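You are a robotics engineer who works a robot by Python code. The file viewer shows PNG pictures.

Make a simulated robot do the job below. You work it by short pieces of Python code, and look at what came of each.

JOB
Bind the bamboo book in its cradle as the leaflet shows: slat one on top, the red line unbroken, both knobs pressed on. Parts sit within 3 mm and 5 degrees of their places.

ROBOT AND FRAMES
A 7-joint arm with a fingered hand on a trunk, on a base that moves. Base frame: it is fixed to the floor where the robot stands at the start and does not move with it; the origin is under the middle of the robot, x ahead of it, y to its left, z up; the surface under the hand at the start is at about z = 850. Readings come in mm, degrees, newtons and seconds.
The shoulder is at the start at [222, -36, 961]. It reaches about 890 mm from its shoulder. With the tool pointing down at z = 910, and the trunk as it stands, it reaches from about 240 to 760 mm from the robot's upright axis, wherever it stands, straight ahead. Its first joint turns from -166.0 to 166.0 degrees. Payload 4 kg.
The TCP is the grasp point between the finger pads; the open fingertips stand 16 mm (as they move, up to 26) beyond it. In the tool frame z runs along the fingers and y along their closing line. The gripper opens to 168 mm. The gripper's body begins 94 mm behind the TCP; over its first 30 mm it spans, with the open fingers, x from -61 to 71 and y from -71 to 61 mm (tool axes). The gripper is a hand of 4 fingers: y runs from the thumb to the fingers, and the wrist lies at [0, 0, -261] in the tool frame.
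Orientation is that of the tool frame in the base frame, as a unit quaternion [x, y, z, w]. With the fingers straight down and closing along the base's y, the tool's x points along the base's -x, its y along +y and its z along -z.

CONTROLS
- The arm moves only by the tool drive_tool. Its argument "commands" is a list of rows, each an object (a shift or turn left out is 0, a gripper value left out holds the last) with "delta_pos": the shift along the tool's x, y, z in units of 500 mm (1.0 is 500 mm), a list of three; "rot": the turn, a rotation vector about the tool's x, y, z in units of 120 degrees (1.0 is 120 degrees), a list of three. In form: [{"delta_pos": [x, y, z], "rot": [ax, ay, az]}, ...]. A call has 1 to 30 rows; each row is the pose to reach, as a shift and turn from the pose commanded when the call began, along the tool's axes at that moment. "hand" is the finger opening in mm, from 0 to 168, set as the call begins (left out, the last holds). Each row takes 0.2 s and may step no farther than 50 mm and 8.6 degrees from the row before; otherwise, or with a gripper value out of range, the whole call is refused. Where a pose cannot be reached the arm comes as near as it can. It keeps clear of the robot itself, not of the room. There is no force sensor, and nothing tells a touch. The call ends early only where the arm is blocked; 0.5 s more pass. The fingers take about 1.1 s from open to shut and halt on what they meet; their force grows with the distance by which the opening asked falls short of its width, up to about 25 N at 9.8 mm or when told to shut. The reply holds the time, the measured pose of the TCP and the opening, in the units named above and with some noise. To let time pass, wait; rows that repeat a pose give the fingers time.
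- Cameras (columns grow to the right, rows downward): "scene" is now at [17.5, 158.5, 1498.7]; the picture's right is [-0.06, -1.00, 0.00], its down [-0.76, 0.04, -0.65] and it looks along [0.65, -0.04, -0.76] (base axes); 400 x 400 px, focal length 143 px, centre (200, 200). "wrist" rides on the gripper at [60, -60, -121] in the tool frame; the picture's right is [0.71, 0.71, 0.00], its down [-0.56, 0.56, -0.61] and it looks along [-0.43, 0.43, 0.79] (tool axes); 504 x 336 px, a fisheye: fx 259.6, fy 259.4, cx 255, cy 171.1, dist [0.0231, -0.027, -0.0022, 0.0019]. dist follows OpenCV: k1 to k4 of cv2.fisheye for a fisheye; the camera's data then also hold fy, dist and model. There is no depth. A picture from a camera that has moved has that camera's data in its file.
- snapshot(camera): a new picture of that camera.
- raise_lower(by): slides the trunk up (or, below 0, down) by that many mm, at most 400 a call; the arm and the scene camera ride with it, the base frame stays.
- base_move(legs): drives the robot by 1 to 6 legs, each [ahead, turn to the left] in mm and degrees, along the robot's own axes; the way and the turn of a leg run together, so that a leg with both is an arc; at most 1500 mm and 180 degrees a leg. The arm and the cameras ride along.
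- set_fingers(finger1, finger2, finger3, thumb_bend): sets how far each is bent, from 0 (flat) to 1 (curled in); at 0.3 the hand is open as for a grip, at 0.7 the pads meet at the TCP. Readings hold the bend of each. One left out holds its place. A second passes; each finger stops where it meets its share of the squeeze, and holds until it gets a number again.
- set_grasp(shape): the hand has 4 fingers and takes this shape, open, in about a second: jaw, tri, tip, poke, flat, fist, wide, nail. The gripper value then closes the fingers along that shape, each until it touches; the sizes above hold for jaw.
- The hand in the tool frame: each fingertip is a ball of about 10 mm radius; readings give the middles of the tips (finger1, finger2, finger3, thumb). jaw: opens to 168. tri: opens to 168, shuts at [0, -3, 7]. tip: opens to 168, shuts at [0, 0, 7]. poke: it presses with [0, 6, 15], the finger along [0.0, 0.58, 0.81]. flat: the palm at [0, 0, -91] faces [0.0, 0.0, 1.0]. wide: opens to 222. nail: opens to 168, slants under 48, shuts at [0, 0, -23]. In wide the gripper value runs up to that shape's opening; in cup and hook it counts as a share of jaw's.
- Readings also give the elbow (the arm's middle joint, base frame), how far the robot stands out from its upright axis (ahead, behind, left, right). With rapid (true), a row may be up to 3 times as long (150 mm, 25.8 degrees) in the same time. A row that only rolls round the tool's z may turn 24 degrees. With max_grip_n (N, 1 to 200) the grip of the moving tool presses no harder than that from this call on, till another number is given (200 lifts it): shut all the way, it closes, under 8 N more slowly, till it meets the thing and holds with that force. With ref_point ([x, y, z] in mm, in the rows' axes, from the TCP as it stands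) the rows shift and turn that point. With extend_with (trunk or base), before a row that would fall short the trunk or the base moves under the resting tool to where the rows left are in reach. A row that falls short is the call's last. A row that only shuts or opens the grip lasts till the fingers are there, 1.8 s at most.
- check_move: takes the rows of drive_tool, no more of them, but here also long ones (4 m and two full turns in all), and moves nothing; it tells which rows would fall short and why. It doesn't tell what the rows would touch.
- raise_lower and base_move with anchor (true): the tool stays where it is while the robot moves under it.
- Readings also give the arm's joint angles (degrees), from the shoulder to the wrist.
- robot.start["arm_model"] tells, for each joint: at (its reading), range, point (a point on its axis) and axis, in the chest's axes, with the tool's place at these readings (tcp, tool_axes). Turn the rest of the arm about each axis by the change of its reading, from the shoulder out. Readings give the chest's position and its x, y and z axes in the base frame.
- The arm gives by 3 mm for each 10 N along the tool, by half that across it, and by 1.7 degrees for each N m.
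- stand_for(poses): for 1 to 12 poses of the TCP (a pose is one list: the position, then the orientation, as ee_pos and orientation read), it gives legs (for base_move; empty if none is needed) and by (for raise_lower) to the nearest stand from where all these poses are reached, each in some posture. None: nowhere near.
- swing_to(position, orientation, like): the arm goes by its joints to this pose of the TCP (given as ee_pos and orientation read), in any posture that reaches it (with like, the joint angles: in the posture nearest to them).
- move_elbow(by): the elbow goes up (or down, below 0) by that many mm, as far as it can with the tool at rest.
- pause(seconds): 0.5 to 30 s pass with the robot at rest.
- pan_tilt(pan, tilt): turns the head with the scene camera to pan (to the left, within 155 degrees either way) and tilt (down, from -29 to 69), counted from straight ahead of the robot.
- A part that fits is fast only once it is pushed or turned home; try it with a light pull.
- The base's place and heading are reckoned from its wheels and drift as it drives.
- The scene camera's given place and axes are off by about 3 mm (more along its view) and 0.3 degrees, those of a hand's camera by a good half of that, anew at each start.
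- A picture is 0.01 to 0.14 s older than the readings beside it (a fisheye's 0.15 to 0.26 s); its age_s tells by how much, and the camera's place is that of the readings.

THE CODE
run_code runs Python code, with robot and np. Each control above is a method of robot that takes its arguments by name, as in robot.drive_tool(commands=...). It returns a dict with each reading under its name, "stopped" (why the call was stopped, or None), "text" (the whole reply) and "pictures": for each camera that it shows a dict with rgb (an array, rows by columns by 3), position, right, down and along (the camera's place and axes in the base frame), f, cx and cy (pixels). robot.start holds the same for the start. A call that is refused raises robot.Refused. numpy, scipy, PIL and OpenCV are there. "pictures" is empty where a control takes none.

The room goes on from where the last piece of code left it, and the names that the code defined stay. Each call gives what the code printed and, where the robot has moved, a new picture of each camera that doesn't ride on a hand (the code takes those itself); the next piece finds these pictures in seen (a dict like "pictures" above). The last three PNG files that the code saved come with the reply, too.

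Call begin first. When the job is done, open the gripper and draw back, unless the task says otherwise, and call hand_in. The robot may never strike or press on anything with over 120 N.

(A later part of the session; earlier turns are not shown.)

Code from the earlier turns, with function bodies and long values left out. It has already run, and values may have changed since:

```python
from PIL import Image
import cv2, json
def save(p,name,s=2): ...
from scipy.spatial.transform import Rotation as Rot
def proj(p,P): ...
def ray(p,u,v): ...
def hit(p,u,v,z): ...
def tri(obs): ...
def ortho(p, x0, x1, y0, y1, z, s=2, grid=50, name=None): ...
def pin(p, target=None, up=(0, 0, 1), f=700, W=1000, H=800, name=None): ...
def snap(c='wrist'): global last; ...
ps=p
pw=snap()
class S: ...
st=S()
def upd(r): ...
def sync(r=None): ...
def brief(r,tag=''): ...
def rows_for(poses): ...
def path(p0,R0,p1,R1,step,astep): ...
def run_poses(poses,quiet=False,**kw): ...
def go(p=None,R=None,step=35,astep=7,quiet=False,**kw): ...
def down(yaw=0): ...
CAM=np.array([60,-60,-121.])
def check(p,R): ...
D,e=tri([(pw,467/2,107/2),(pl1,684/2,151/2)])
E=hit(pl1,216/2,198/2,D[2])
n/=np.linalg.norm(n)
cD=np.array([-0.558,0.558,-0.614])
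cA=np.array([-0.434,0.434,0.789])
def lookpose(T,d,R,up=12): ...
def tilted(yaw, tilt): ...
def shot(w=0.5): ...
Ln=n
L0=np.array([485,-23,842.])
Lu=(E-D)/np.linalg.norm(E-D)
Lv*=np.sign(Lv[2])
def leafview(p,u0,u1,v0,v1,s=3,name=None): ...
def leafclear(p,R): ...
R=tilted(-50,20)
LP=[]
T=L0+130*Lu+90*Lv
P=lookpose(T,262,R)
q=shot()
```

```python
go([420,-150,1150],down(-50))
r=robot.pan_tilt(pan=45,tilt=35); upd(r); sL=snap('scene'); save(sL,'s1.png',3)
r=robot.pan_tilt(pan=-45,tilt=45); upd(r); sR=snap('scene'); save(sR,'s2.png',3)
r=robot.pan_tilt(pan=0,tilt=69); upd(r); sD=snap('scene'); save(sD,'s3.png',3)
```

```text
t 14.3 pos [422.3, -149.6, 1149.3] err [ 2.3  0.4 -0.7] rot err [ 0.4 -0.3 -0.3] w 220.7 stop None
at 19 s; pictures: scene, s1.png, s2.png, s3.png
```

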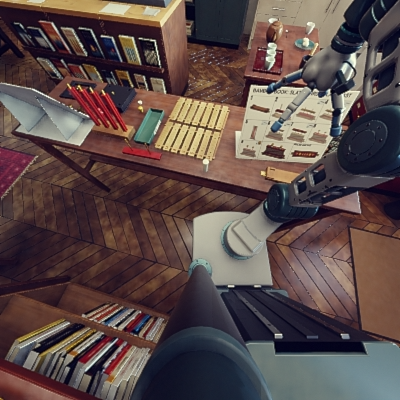

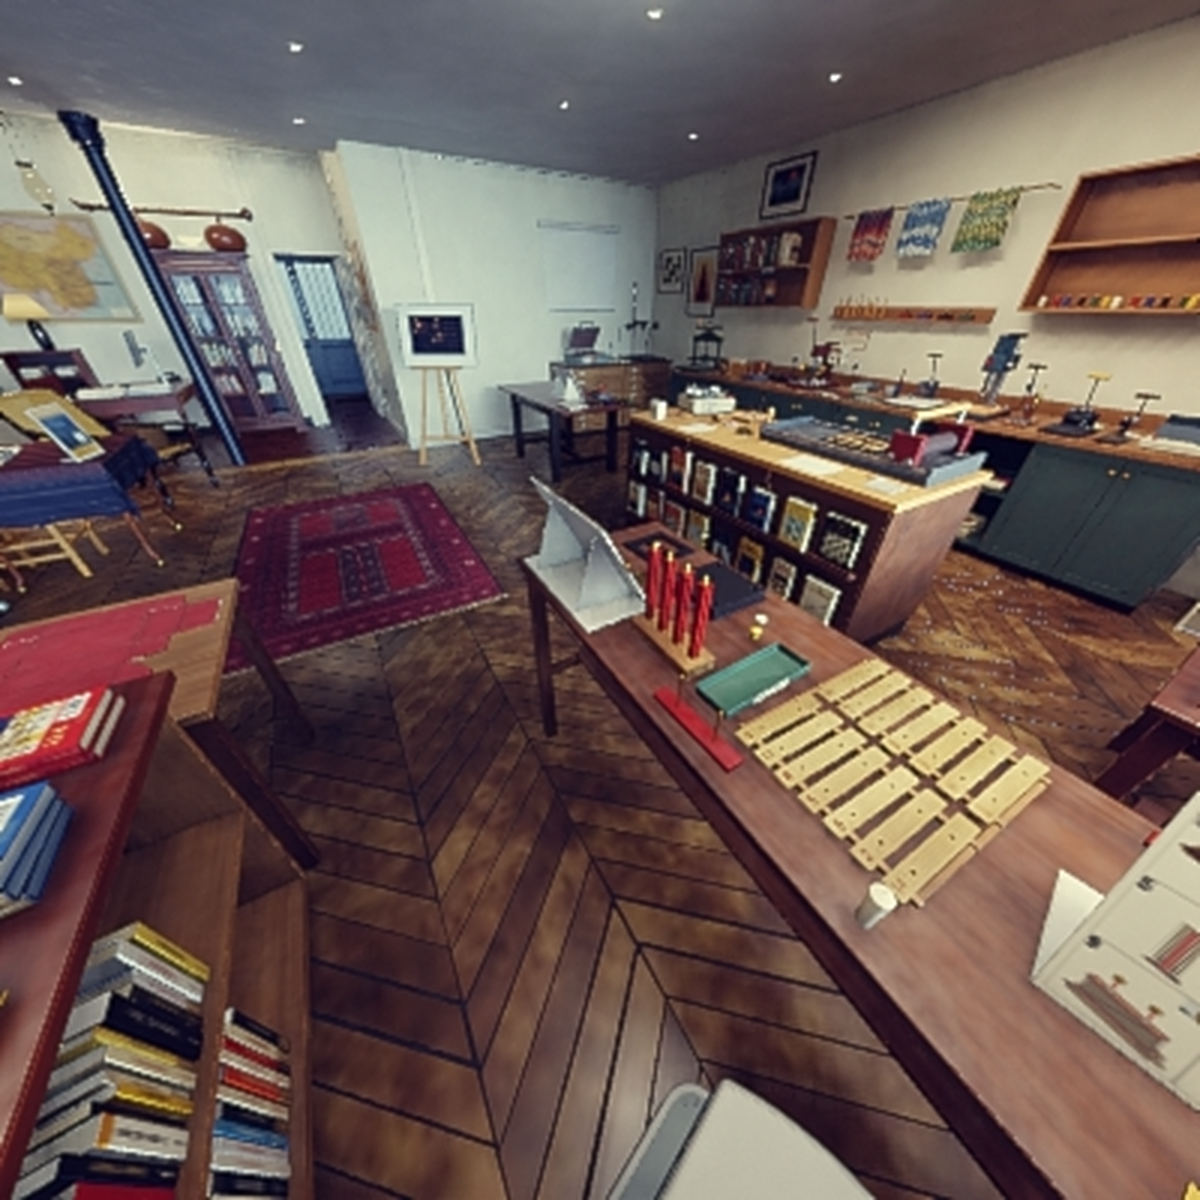

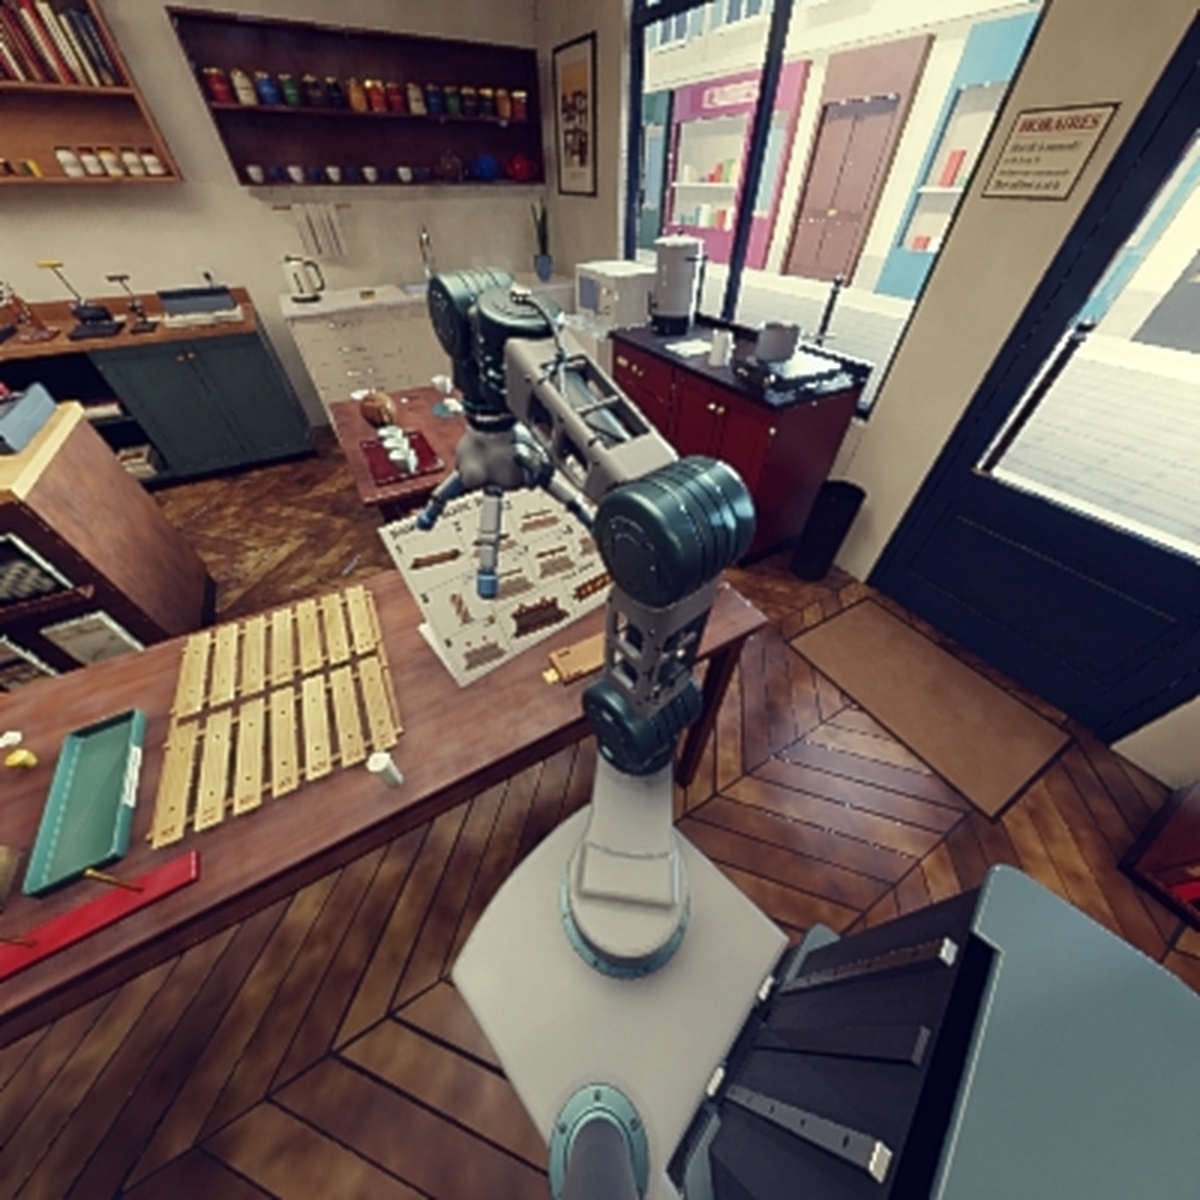

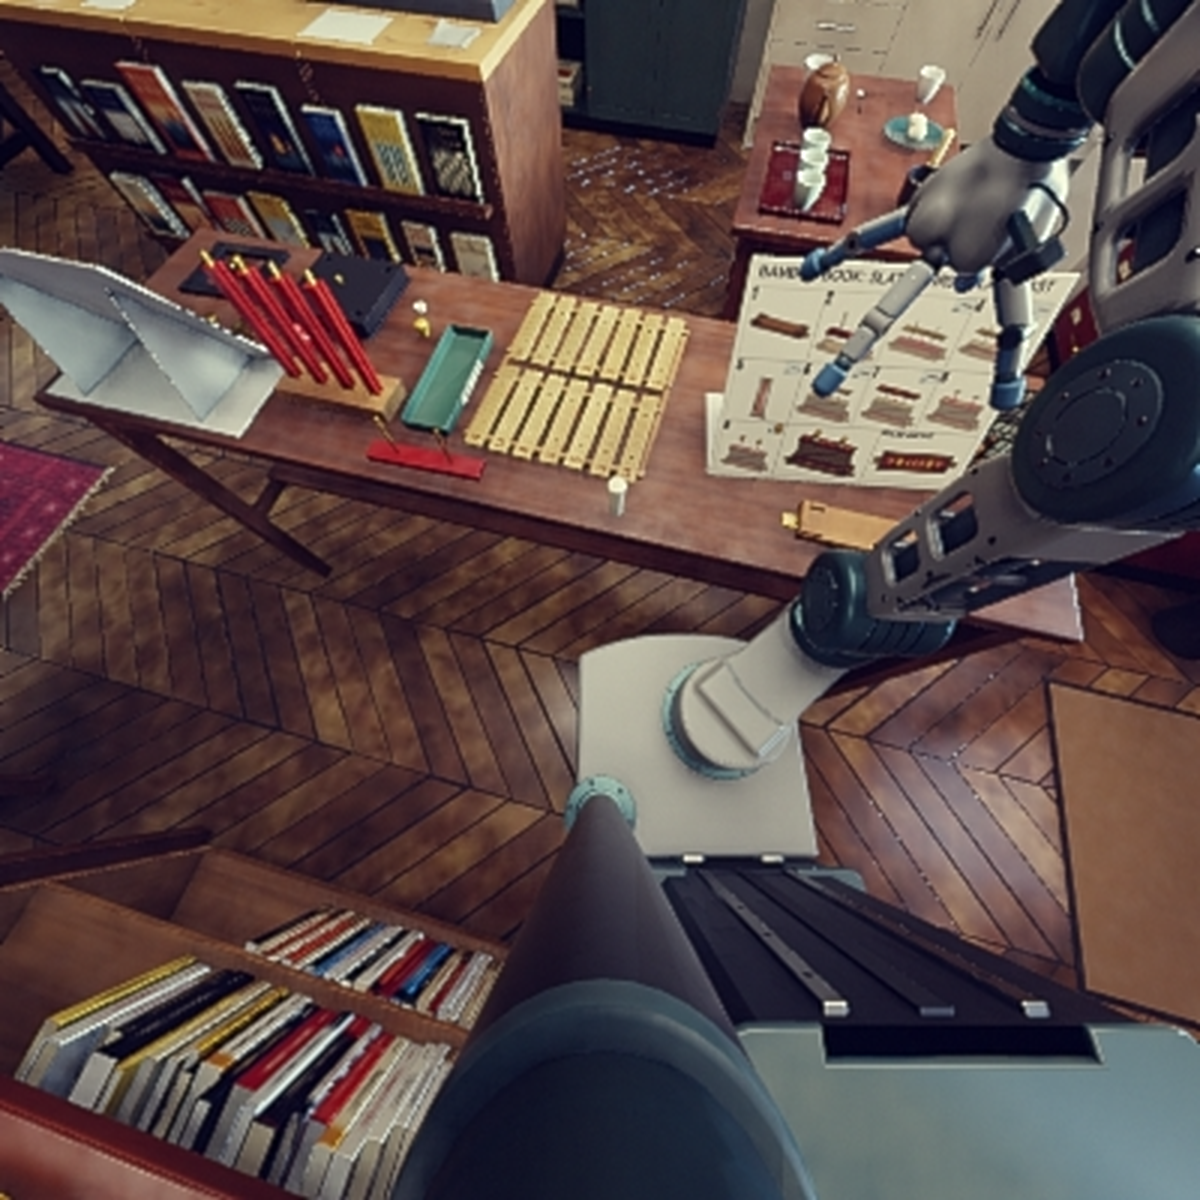

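```python
r=robot.pan_tilt(pan=0,tilt=52); upd(r)
go([480,0,1180],down(-50))
Rv=down(-100)
check([700,100,1150],Rv)
check([650,350,1100],down(-20))
print(robot.stand_for(poses=[[850,310,880,*down(-14).as_quat()],[340,-280,880,*down(-104).as_quat()]])['text'])
```

```text
t 22.1 pos [482.3, -0.3, 1177.6] err [ 2.3 -0.3 -2.4] rot err [ 0.   0.  -0.4] w 220.7 stop None
would fall short: row 1 (row 1: joint 6 at its end (1 is at the shoulder); short by 109.0 mm and 23.0 degrees; no clear posture reaches the last pose from here; it does with the base 200.0 mm ahead and 0.0 to the left; it does with the tool turned by [17.0, -25.0, 0.0] degrees about the base axes; with extend_with the robot looks for a place from which the rows are in reach)
fingertips at the last pose, as now bent (base frame): [[725.0, 219.0, 1161.0], [823.0, 78.0, 1161.0], [682.0, -20.0, 1161.0], [585.0, 121.0, 1161.0]]
would fall short: row 1 (row 1: joint 6 at its end (1 is at the shoulder); short by 107.0 mm and 9.0 degrees; no clear posture reaches the last pose from here; it does with the base 200.0 mm ahead and 0.0 to the left; it does with the tool turned by [13.0, -27.0, 0.0] degrees about the base axes; with extend_with the robot looks for a place from which the rows are in reach)
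fingertips at the last pose, as now bent (base frame): [[540.0, 392.0, 1111.0], [696.0, 463.0, 1111.0], [768.0, 308.0, 1111.0], [613.0, 237.0, 1111.0]]
legs: [[0.0, 56.3], [270.4, 0.0], [0.0, -56.3]]
by: 0.0
at 22 s; pictures: scene
```

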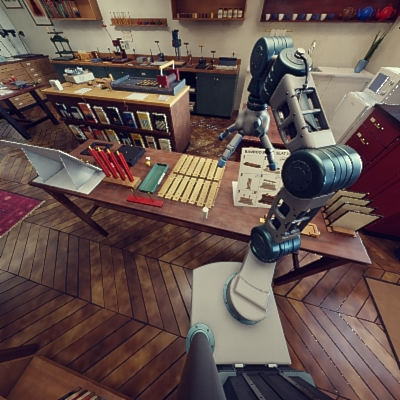

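```python
Rv=Rot.from_rotvec(np.radians([8,-28,0]))*down(-90)
check([720,180,1130],Rv)
go([520,150,1170],down(-80))
go([720,180,1130],Rv)
q=shot(); qb=q; save(q,'w.png')
ortho(q,450,1000,-600,300,845,s=1.3,grid=100,name='o.png');
```

```text
every row is in reach
fingertips at the last pose, as now bent (base frame): [[715.0, 299.0, 1156.0], [825.0, 174.0, 1197.0], [722.0, 58.0, 1124.0], [613.0, 182.0, 1083.0]]
 t 23.5 pos [526.1, 149.0, 1168.4] err [ 6.1 -1.  -1.6] rot err [-0.2 -0.1 -0.2] w 220.7 stop None
 t 25.1 pos [724.2, 177.3, 1130.0] err [ 4.2 -2.7  0. ] rot err [-0.  -0.3 -0.2] w 220.7 stop None
at 26 s; pictures: scene, w.png, o.png
```

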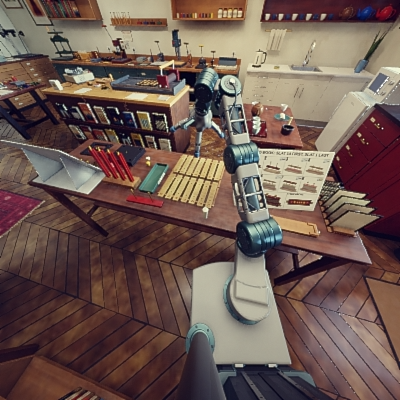

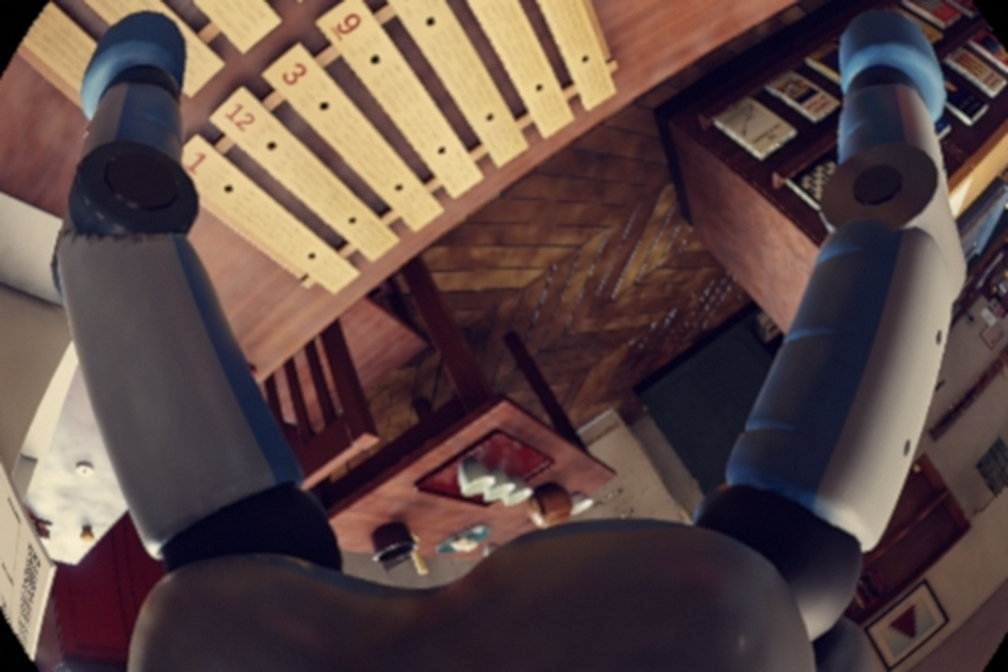

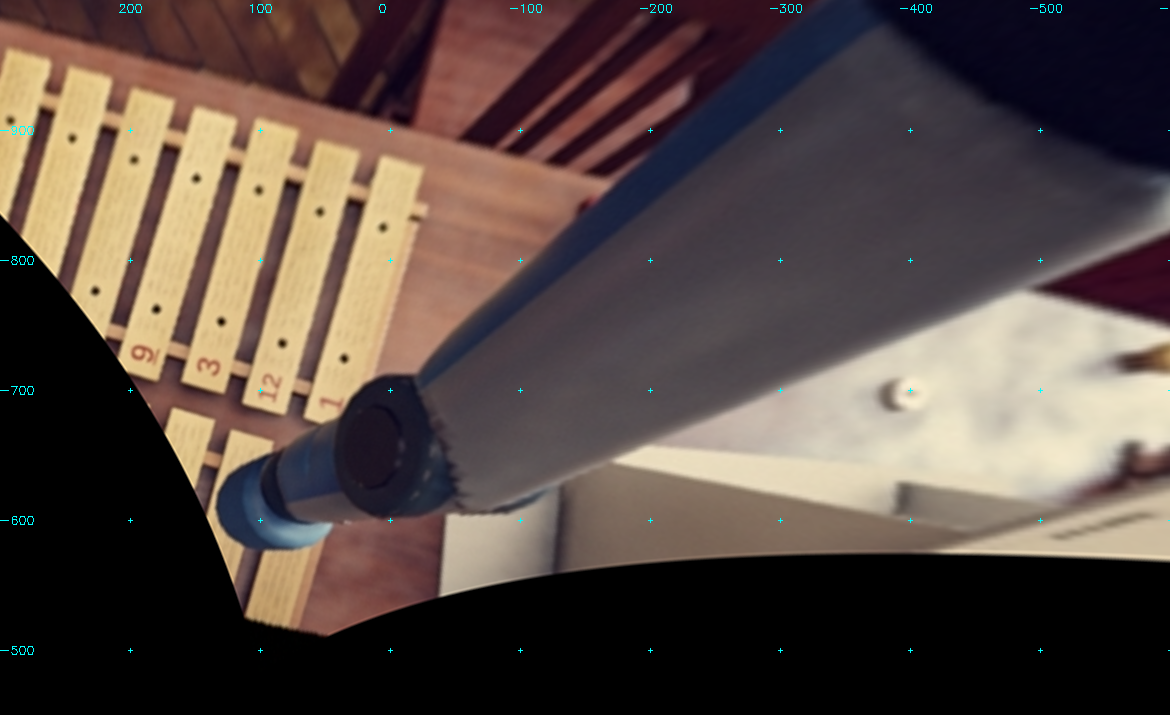

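```python
Rv2=Rot.from_rotvec(np.radians([5,-25,0]))*down(-145)
check([740,170,1110],Rv2)
go([740,170,1110],Rv2)
q=shot(); qb2=q; save(q,'w.png'); print(st.r['joint angles'])
ortho(q,450,1000,-700,200,845,s=1.3,grid=100,name='o.png');
```

```text
every row is in reach
fingertips at the last pose, as now bent (base frame): [[829.0, 236.0, 1169.0], [804.0, 68.0, 1141.0], [651.0, 101.0, 1072.0], [675.0, 268.0, 1099.0]]
 t 27.7 pos [743.6, 168.0, 1109.5] err [ 3.6 -2.  -0.5] rot err [-0.  -0.1 -0.4] w 220.7 stop None
[7.3, -23.3, 48.2, 13.9, -41.2, 93.2, 111.9]
at 28 s; pictures: scene, w.png, o.png
```

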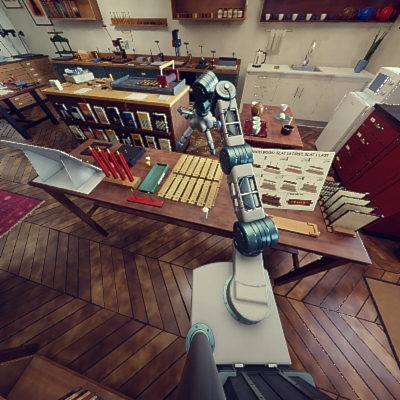

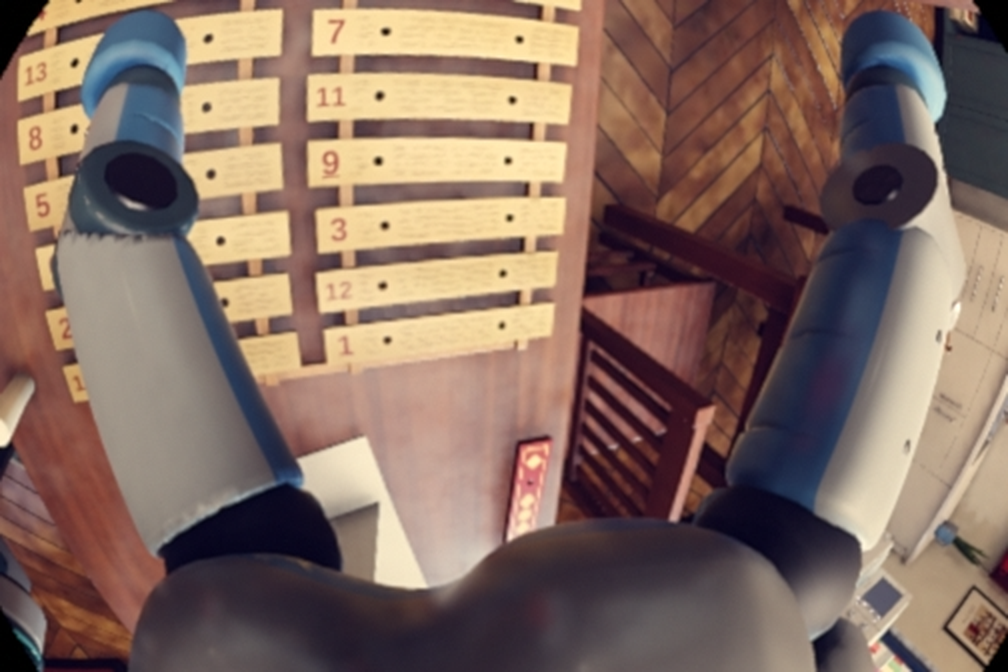

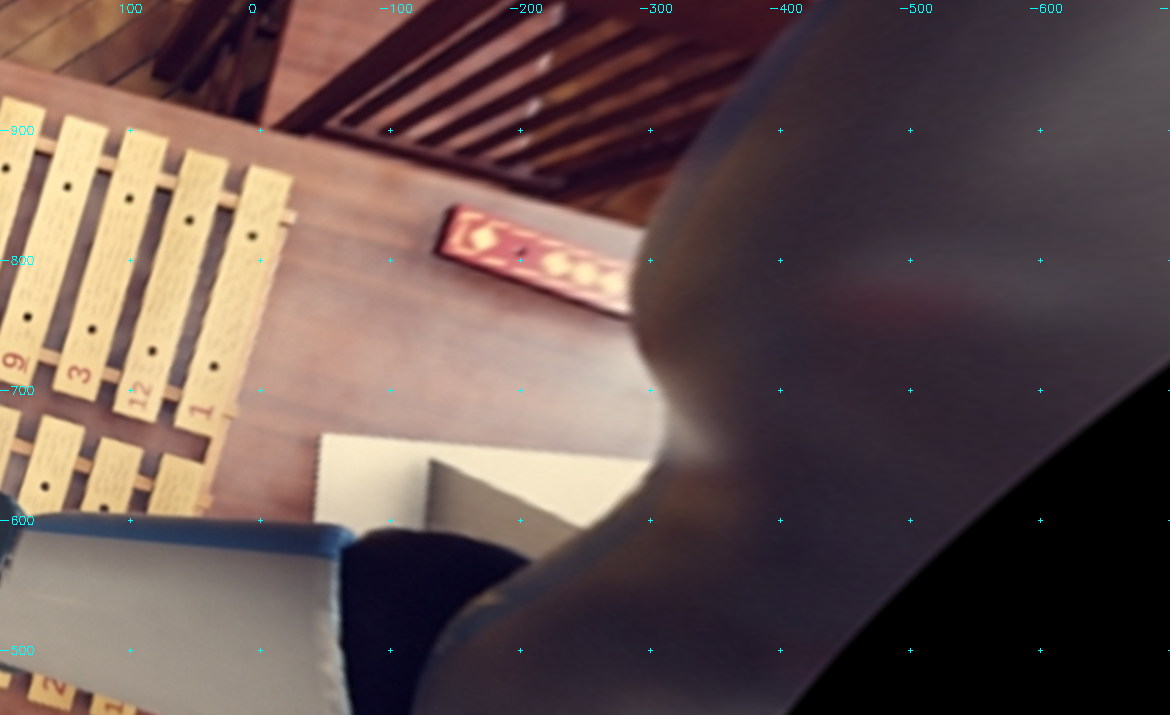

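```python
go([520,200,1150],down(-60))
FS={}
for pan in (-30,-75,-125,125,75):
    r=robot.pan_tilt(pan=pan,tilt=45); upd(r); FS[pan]=snap('scene')
save(FS[-30],'s1.png',3); save(FS[-75],'s2.png',3)
ims=[ortho(FS[k],-1500,2000,-2200,2200,0,s=0.3,grid=None) for k in FS]
out=np.zeros_like(ims[0]); H,W=out.shape[:2]
X,Y=np.meshgrid(2000-np.arange(H)/0.3,2200-np.arange(W)/0.3,indexing='ij')
ang=np.degrees(np.arctan2(Y-158,X-17))
best=np.argmin(np.stack([np.abs((ang-k+180)%360-180) for k in FS]),0)
for i,im in enumerate(ims): out[best==i]=im[best==i]
for x in range(-1500,2000,500):
    for y in range(-2000,2200,500):
        c=(int((2200-y)*0.3),int((2000-x)*0.3)); cv2.drawMarker(out,c,(0,255,255),cv2.MARKER_CROSS,7,1); cv2.putText(out,f'{x},{y}',(c[0]+3,c[1]-3),0,0.33,(0,255,255),1)
Image.fromarray(out).save('f.png')
r=robot.pan_tilt(pan=0,tilt=52); upd(r)
```

```text
t 31.4 pos [522.4, 200.2, 1151.9] err [2.4 0.2 1.9] rot err [ 0.1 -0.5 -0.3] w 220.7 stop None
at 43 s; pictures: scene, s1.png, s2.png, f.png
```

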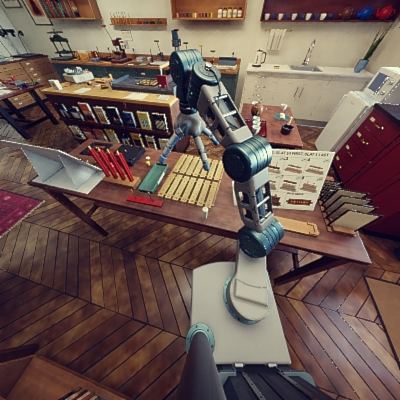

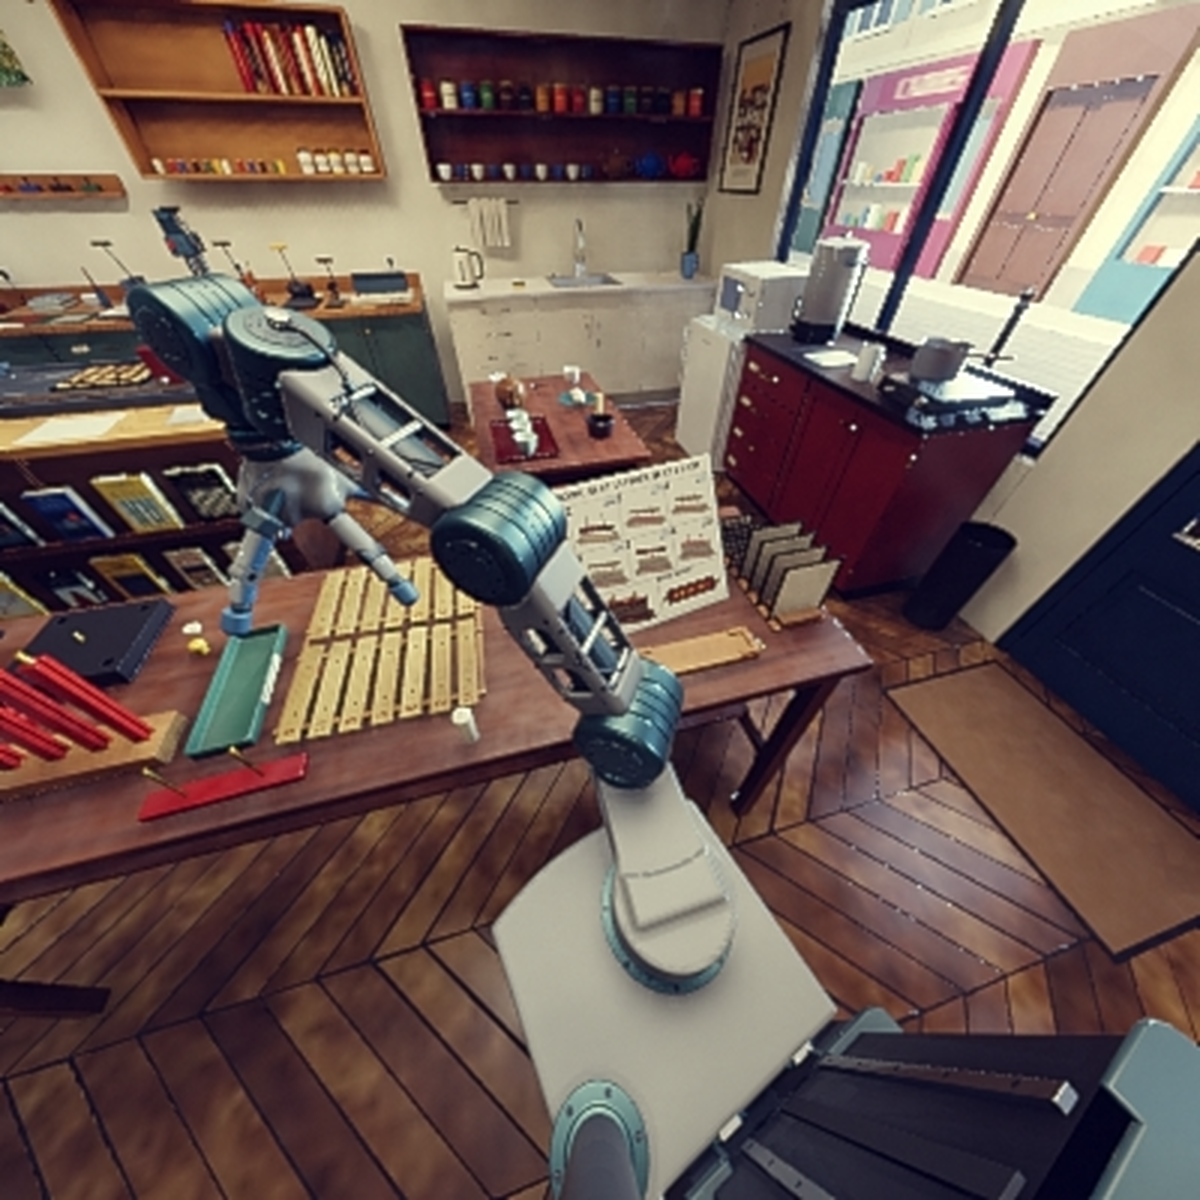

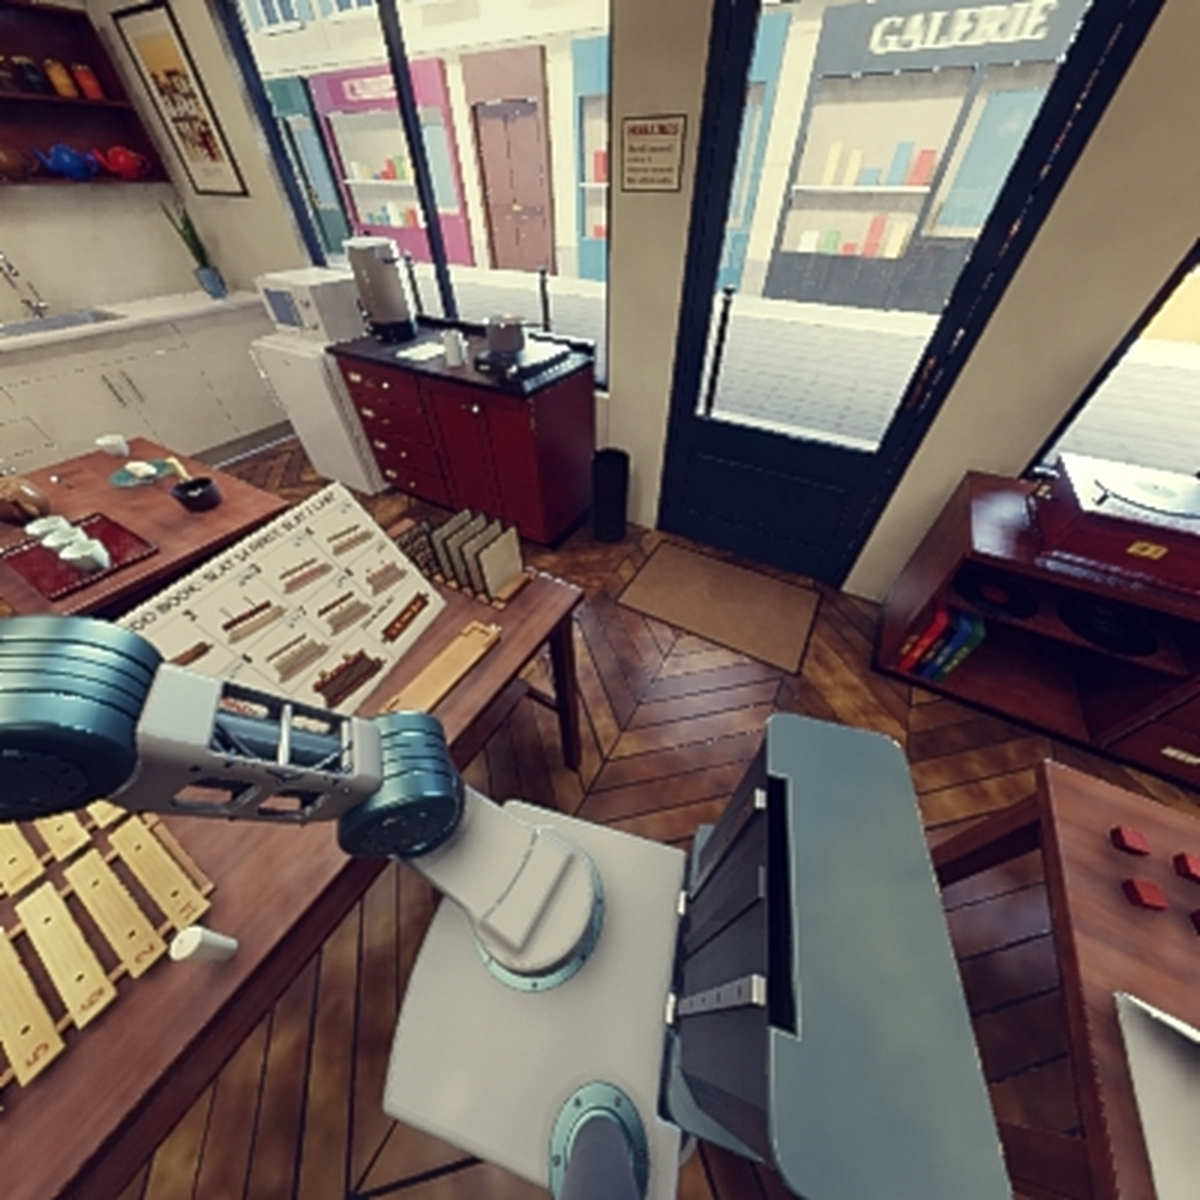

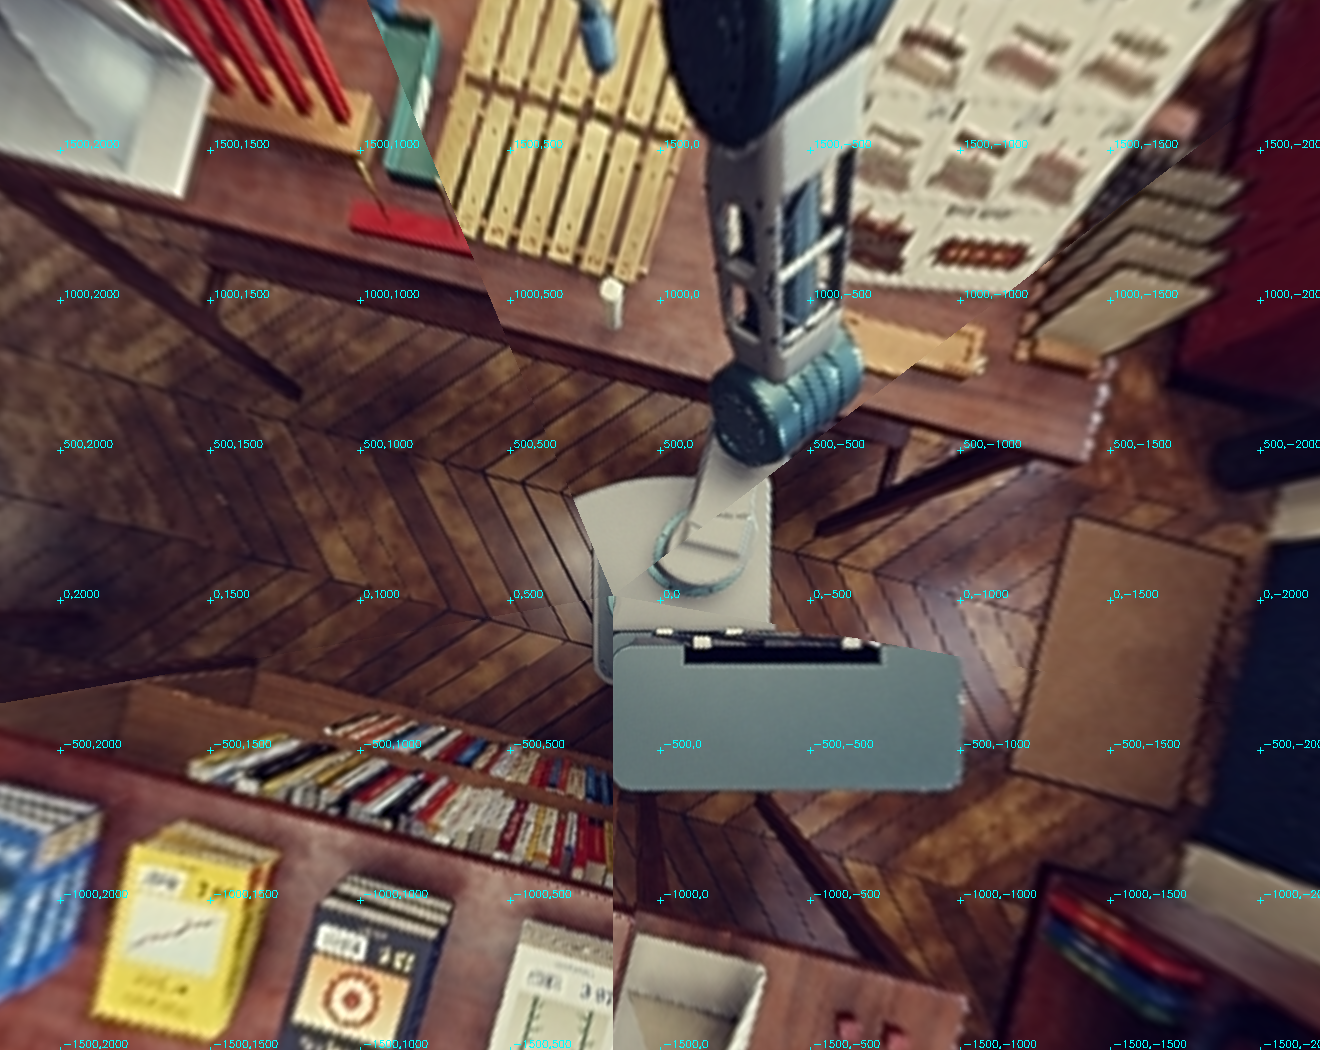

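```python
for z in (600,650,700,750,800,850,880):
    print(z,'ring',np.round(hit(ps,738/3,927/3,z)[:2]),'plate L',np.round(hit(ps,568/3,840/3,z)[:2]),'front',np.round(hit(ps,680/3,808/3,z)[:2]),'R rear',np.round(hit(ps,884/3,1118/3,z)[:2]))
save(FS[-125],'s1.png',3); save(FS[125],'s2.png',3)
R=down(135)
for pp in ([380,250,1100],): check(pp,down(-170))
print(st.r['joint angles'])
```

```text
600 ring [ 56. -75.] plate L [202. 207.] front [245. -12.] R rear [-160. -217.]
650 ring [ 53. -62.] plate L [192. 205.] front [232.  -2.] R rear [-150. -196.]
700 ring [ 51. -49.] plate L [181. 202.] front [219.   7.] R rear [-140. -175.]
750 ring [ 49. -36.] plate L [171. 199.] front [207.  17.] R rear [-130. -154.]
800 ring [ 47. -23.] plate L [161. 197.] front [194.  26.] R rear [-120. -134.]
850 ring [ 45. -10.] plate L [151. 194.] front [181.  36.] R rear [-110. -113.]
880 ring [44. -2.] plate L [145. 192.] front [174.  41.] R rear [-104. -100.]
every row is in reach
fingertips at the last pose, as now bent (base frame): [[504.0, 271.0, 1111.0], [405.0, 131.0, 1110.0], [265.0, 230.0, 1110.0], [364.0, 369.0, 1110.0]]
[14.1, -52.7, 22.7, 44.4, -0.1, 112.7, 8.9]
at 43 s; pictures: scene, s1.png, s2.png
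```

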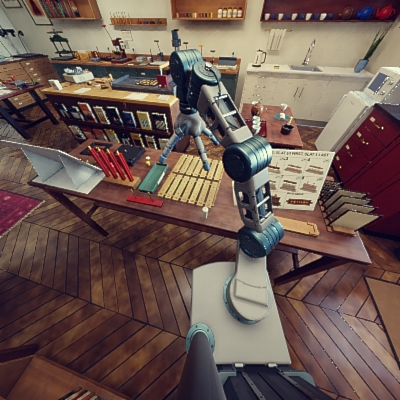

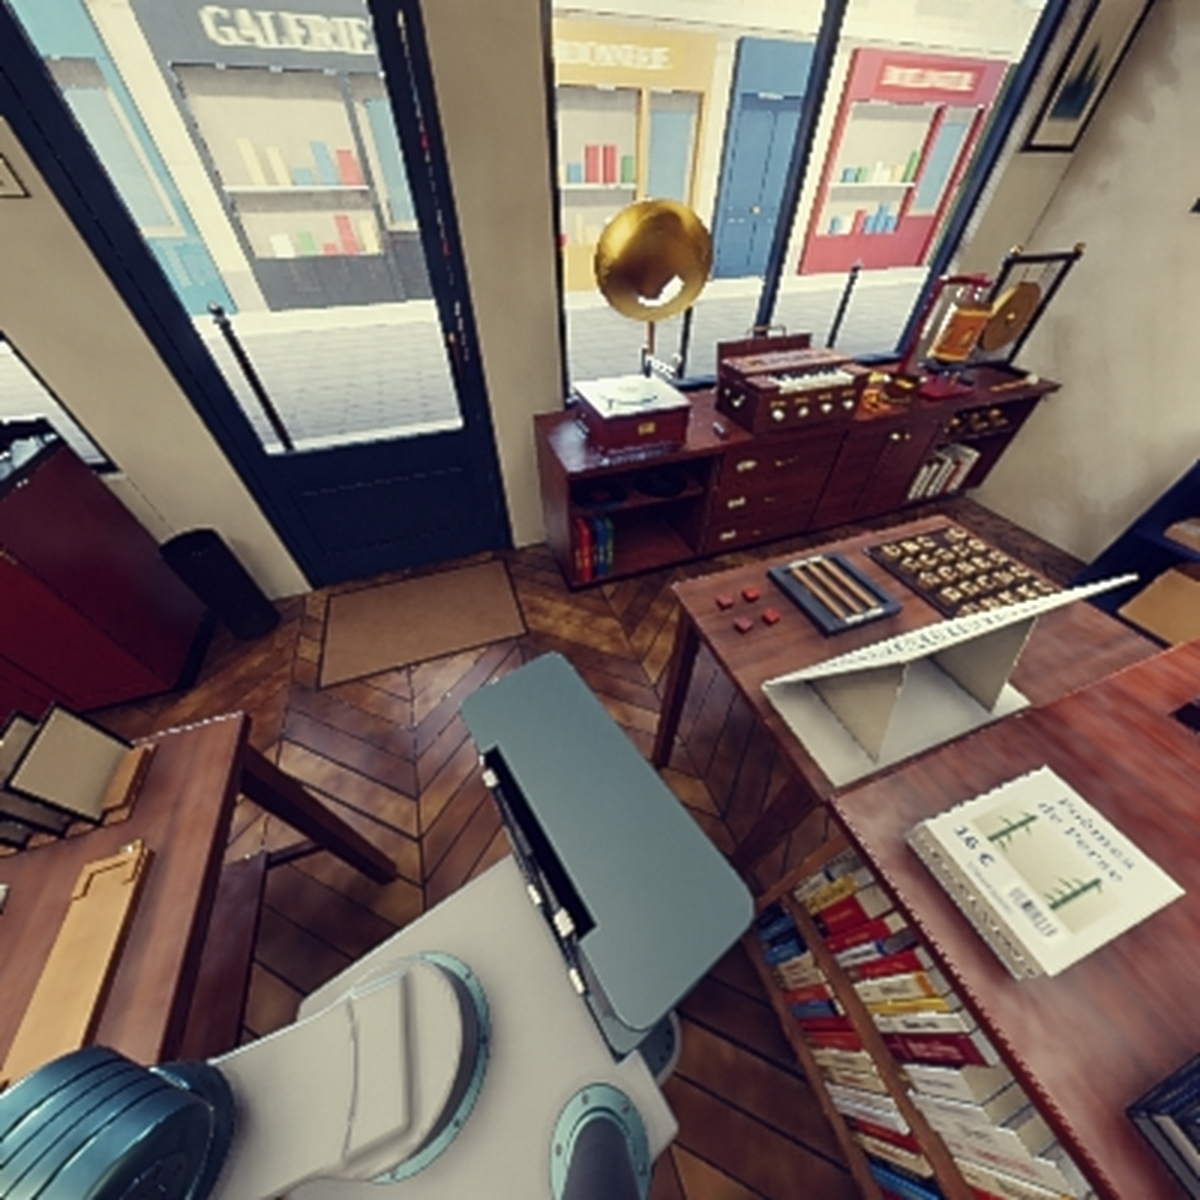

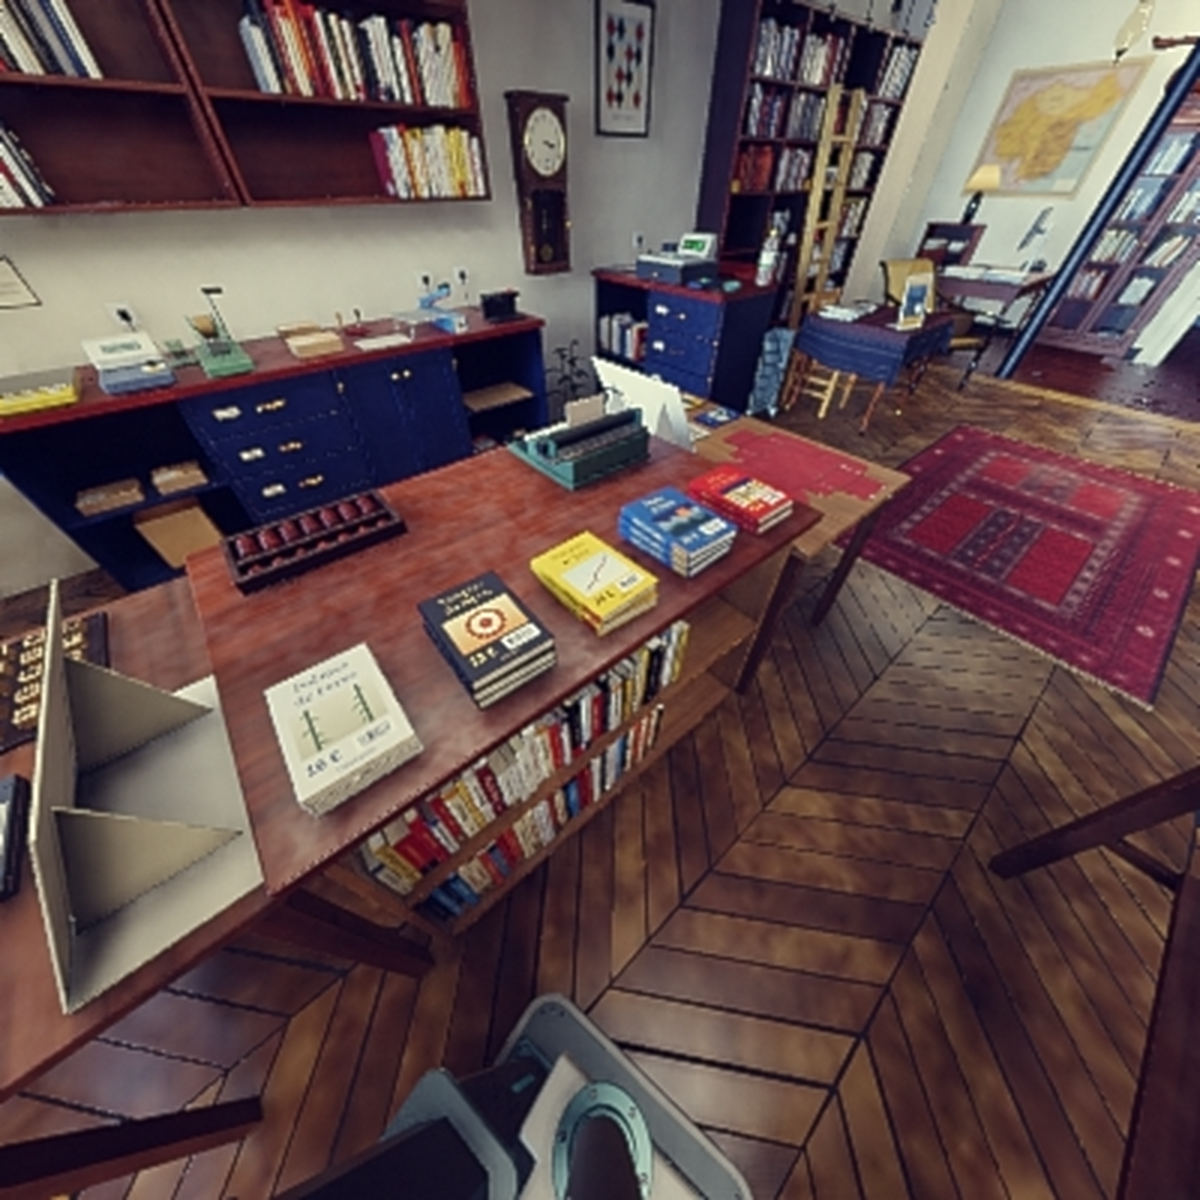

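```python
go([480,260,1100],down(-60))
Rb=tilted(-175,18)
check([440,260,1060],Rb)
go([440,260,1060],Rb); print(st.r['joint angles'])
q=shot(); qs=q; save(q,'w.png')
```

```text
t 44.3 pos [483.0, 261.1, 1099.9] err [ 3.   1.1 -0.1] rot err [ 0.  -0.4 -0.4] w 220.7 stop None
every row is in reach
fingertips at the last pose, as now bent (base frame): [[566.0, 270.0, 1044.0], [459.0, 145.0, 1096.0], [329.0, 256.0, 1096.0], [434.0, 379.0, 1044.0]]
 t 48.6 pos [444.2, 260.3, 1059.0] err [ 4.2  0.3 -1. ] rot err [ 0.  0. -0.] w 220.7 stop None
[8.2, -60.4, 28.0, 58.9, 2.2, 111.0, 135.1]
at 49 s; pictures: scene, w.png
```

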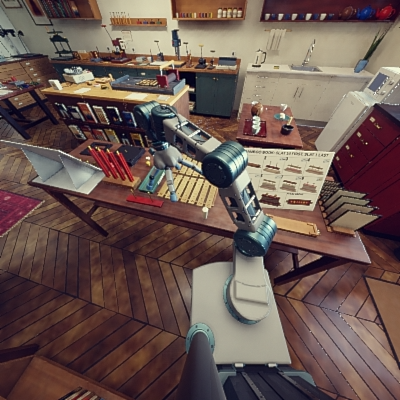

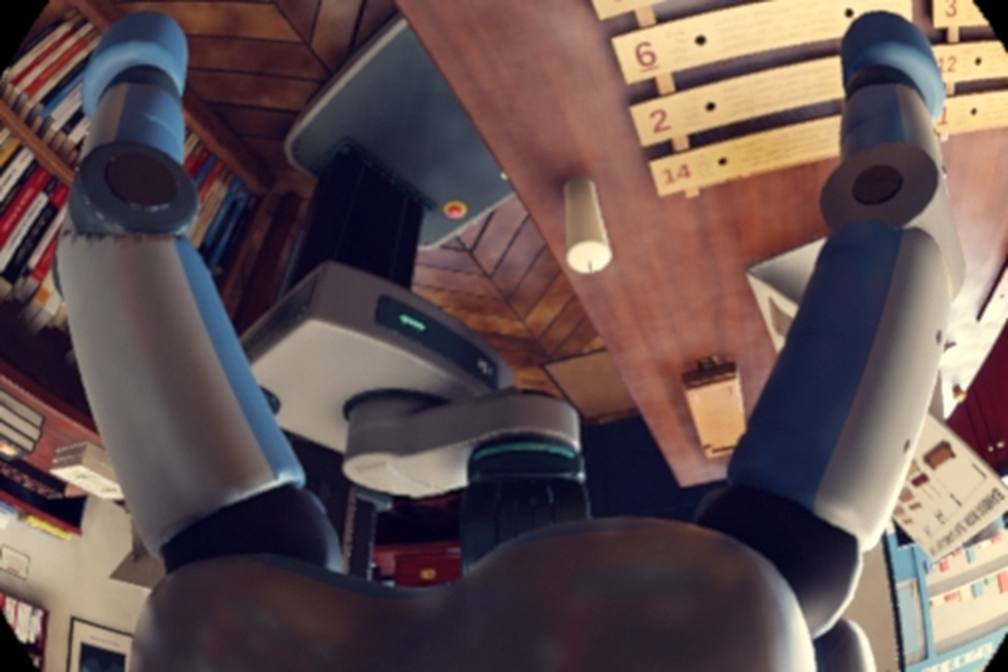

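```python
def zat(p,u,v,xy,rad=0):
    d=ray(p,u,v); h=np.linalg.norm(np.array(xy)-p['position'][:2])-rad; return p['position']+d*h/np.hypot(d[0],d[1])
print('link underside',zat(qs,530/2,393/2,[223,-23],50))
print('plate top/bottom corner',zat(qs,318/2,318/2,[150,192]),zat(qs,328/2,262/2,[150,192]))
print('candle top',tri([(qs,590/2,255/2),(pw,692/2,221/2)]))
print('hole 14 near',tri([(qs,723/2,161/2),(pw,560/2,244/2)]))
print('hole 2 near',tri([(qs,710/2,106/2),(pw,584/2,285/2)]))
for z in(835,845): print([np.round(hit(qs,u/2,v/2,z)) for u,v in[(400,10),(500,170),(680,486)]])
```

```text
link underside [258.96546399  12.34987101 914.6041307 ]
plate top/bottom corner [152.13303306 187.14019764 874.88744025] [150.01658475 191.96153305 807.21737535]
candle top (array([407.33777899, 138.23930056, 920.37734059]), [[0.6, -0.2], [0.5, -0.1]])
hole 14 near (array([505.792721  , 109.4166181 , 866.31702514]), [[0.6, -0.1], [0.4, -0.2]])
hole 2 near (array([517.34765384, 154.47778147, 866.20925702]), [[0.9, -0.1], [0.5, -0.3]])
[array([401., 313., 835.]), array([363., 177., 835.]), array([ 155., -611.,  835.])]
[array([405., 314., 845.]), array([368., 183., 845.]), array([ 167., -580.,  845.])]
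at 49 s; pictures: none, as the robot has not moved
```

```python
go([440,230,1120],down(-100))
go([430,0,1150],down(-20))
r=robot.raise_lower(by=65); sync(r); print(r['text'])
TH=np.radians(-14.9)
def uv2xy(u,v): return np.array([u*np.cos(TH)-v*np.sin(TH),u*np.sin(TH)+v*np.cos(TH)])
def xy2uv(x,y): return np.array([x*np.cos(TH)+y*np.sin(TH),-x*np.sin(TH)+y*np.cos(TH)])
tx,ty=uv2xy(85,250); x,y,h=r['robot x, y, heading']
a=np.degrees(np.arctan2(ty-y,tx-x)); d=np.hypot(tx-x,ty-y)
r=robot.base_move(legs=[[0,a-h],[d,0],[0,-14.9-a]]); sync(r); print(r['text'])
```

```text
t 51.7 pos [444.7, 230.5, 1119.7] err [ 4.7  0.5 -0.3] rot err [-0.1 -0.1  0. ] w 220.7 stop None
 t 54.6 pos [434.6, -1.1, 1150.7] err [ 4.6 -1.1  0.7] rot err [ 0.2 -0.2 -0. ] w 220.7 stop None
t: 55.9
ee_pos: [433.9, -0.8, 1215.7]
orientation: [0.175, 0.985, 0.0, 0.001]
width: 220.7
shape: wide
bend: [0.07, 0.07, 0.07, 0.04]
fingertips: [[121.9, 0.5, -11.2], [0.3, 121.1, -10.8], [-121.2, -0.6, -10.9], [0.0, -120.2, -10.8]]
joint angles: [49.3, -74.4, -2.5, 77.9, 0.0, 104.4, -44.7]
elbow: [191.8, -115.0, 1366.4]
trunk travel left (down, up): [-590.0, 0.0]
robot x, y, heading: [1.5, 1.6, 0.3]
stands out: [564.0, 255.0, 267.0, 267.0]
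chest position: [-0.1, 0.2, 1105.3]
chest axes: [[1.0, 0.0, -0.0003], [0.0, 1.0, -0.0002], [0.0003, 0.0002, 1.0]]
head pan, tilt: [-0.1, 52.1]
t: 63.4
ee_pos: [569.5, 113.5, 1215.3]
orientation: [0.292, 0.956, 0.001, 0.002]
width: 220.7
shape: wide
bend: [0.07, 0.07, 0.07, 0.04]
fingertips: [[121.9, 0.5, -11.2], [0.3, 121.1, -10.8], [-121.2, -0.6, -10.9], [0.0, -120.2, -10.8]]
joint angles: [49.3, -74.2, -2.6, 78.0, 0.1, 104.3, -44.9]
elbow: [309.4, 60.7, 1366.1]
trunk travel left (down, up): [-590.0, 0.0]
robot x, y, heading: [146.1, 215.4, -13.8]
stands out: [564.0, 264.0, 267.0, 267.0]
chest position: [149.1, 218.5, 1105.9]
chest axes: [[0.9711, -0.2387, 0.0], [0.2387, 0.9711, -0.0001], [0.0001, 0.0001, 1.0]]
head pan, tilt: [-0.1, 52.1]
at 63 s; pictures: scene
```

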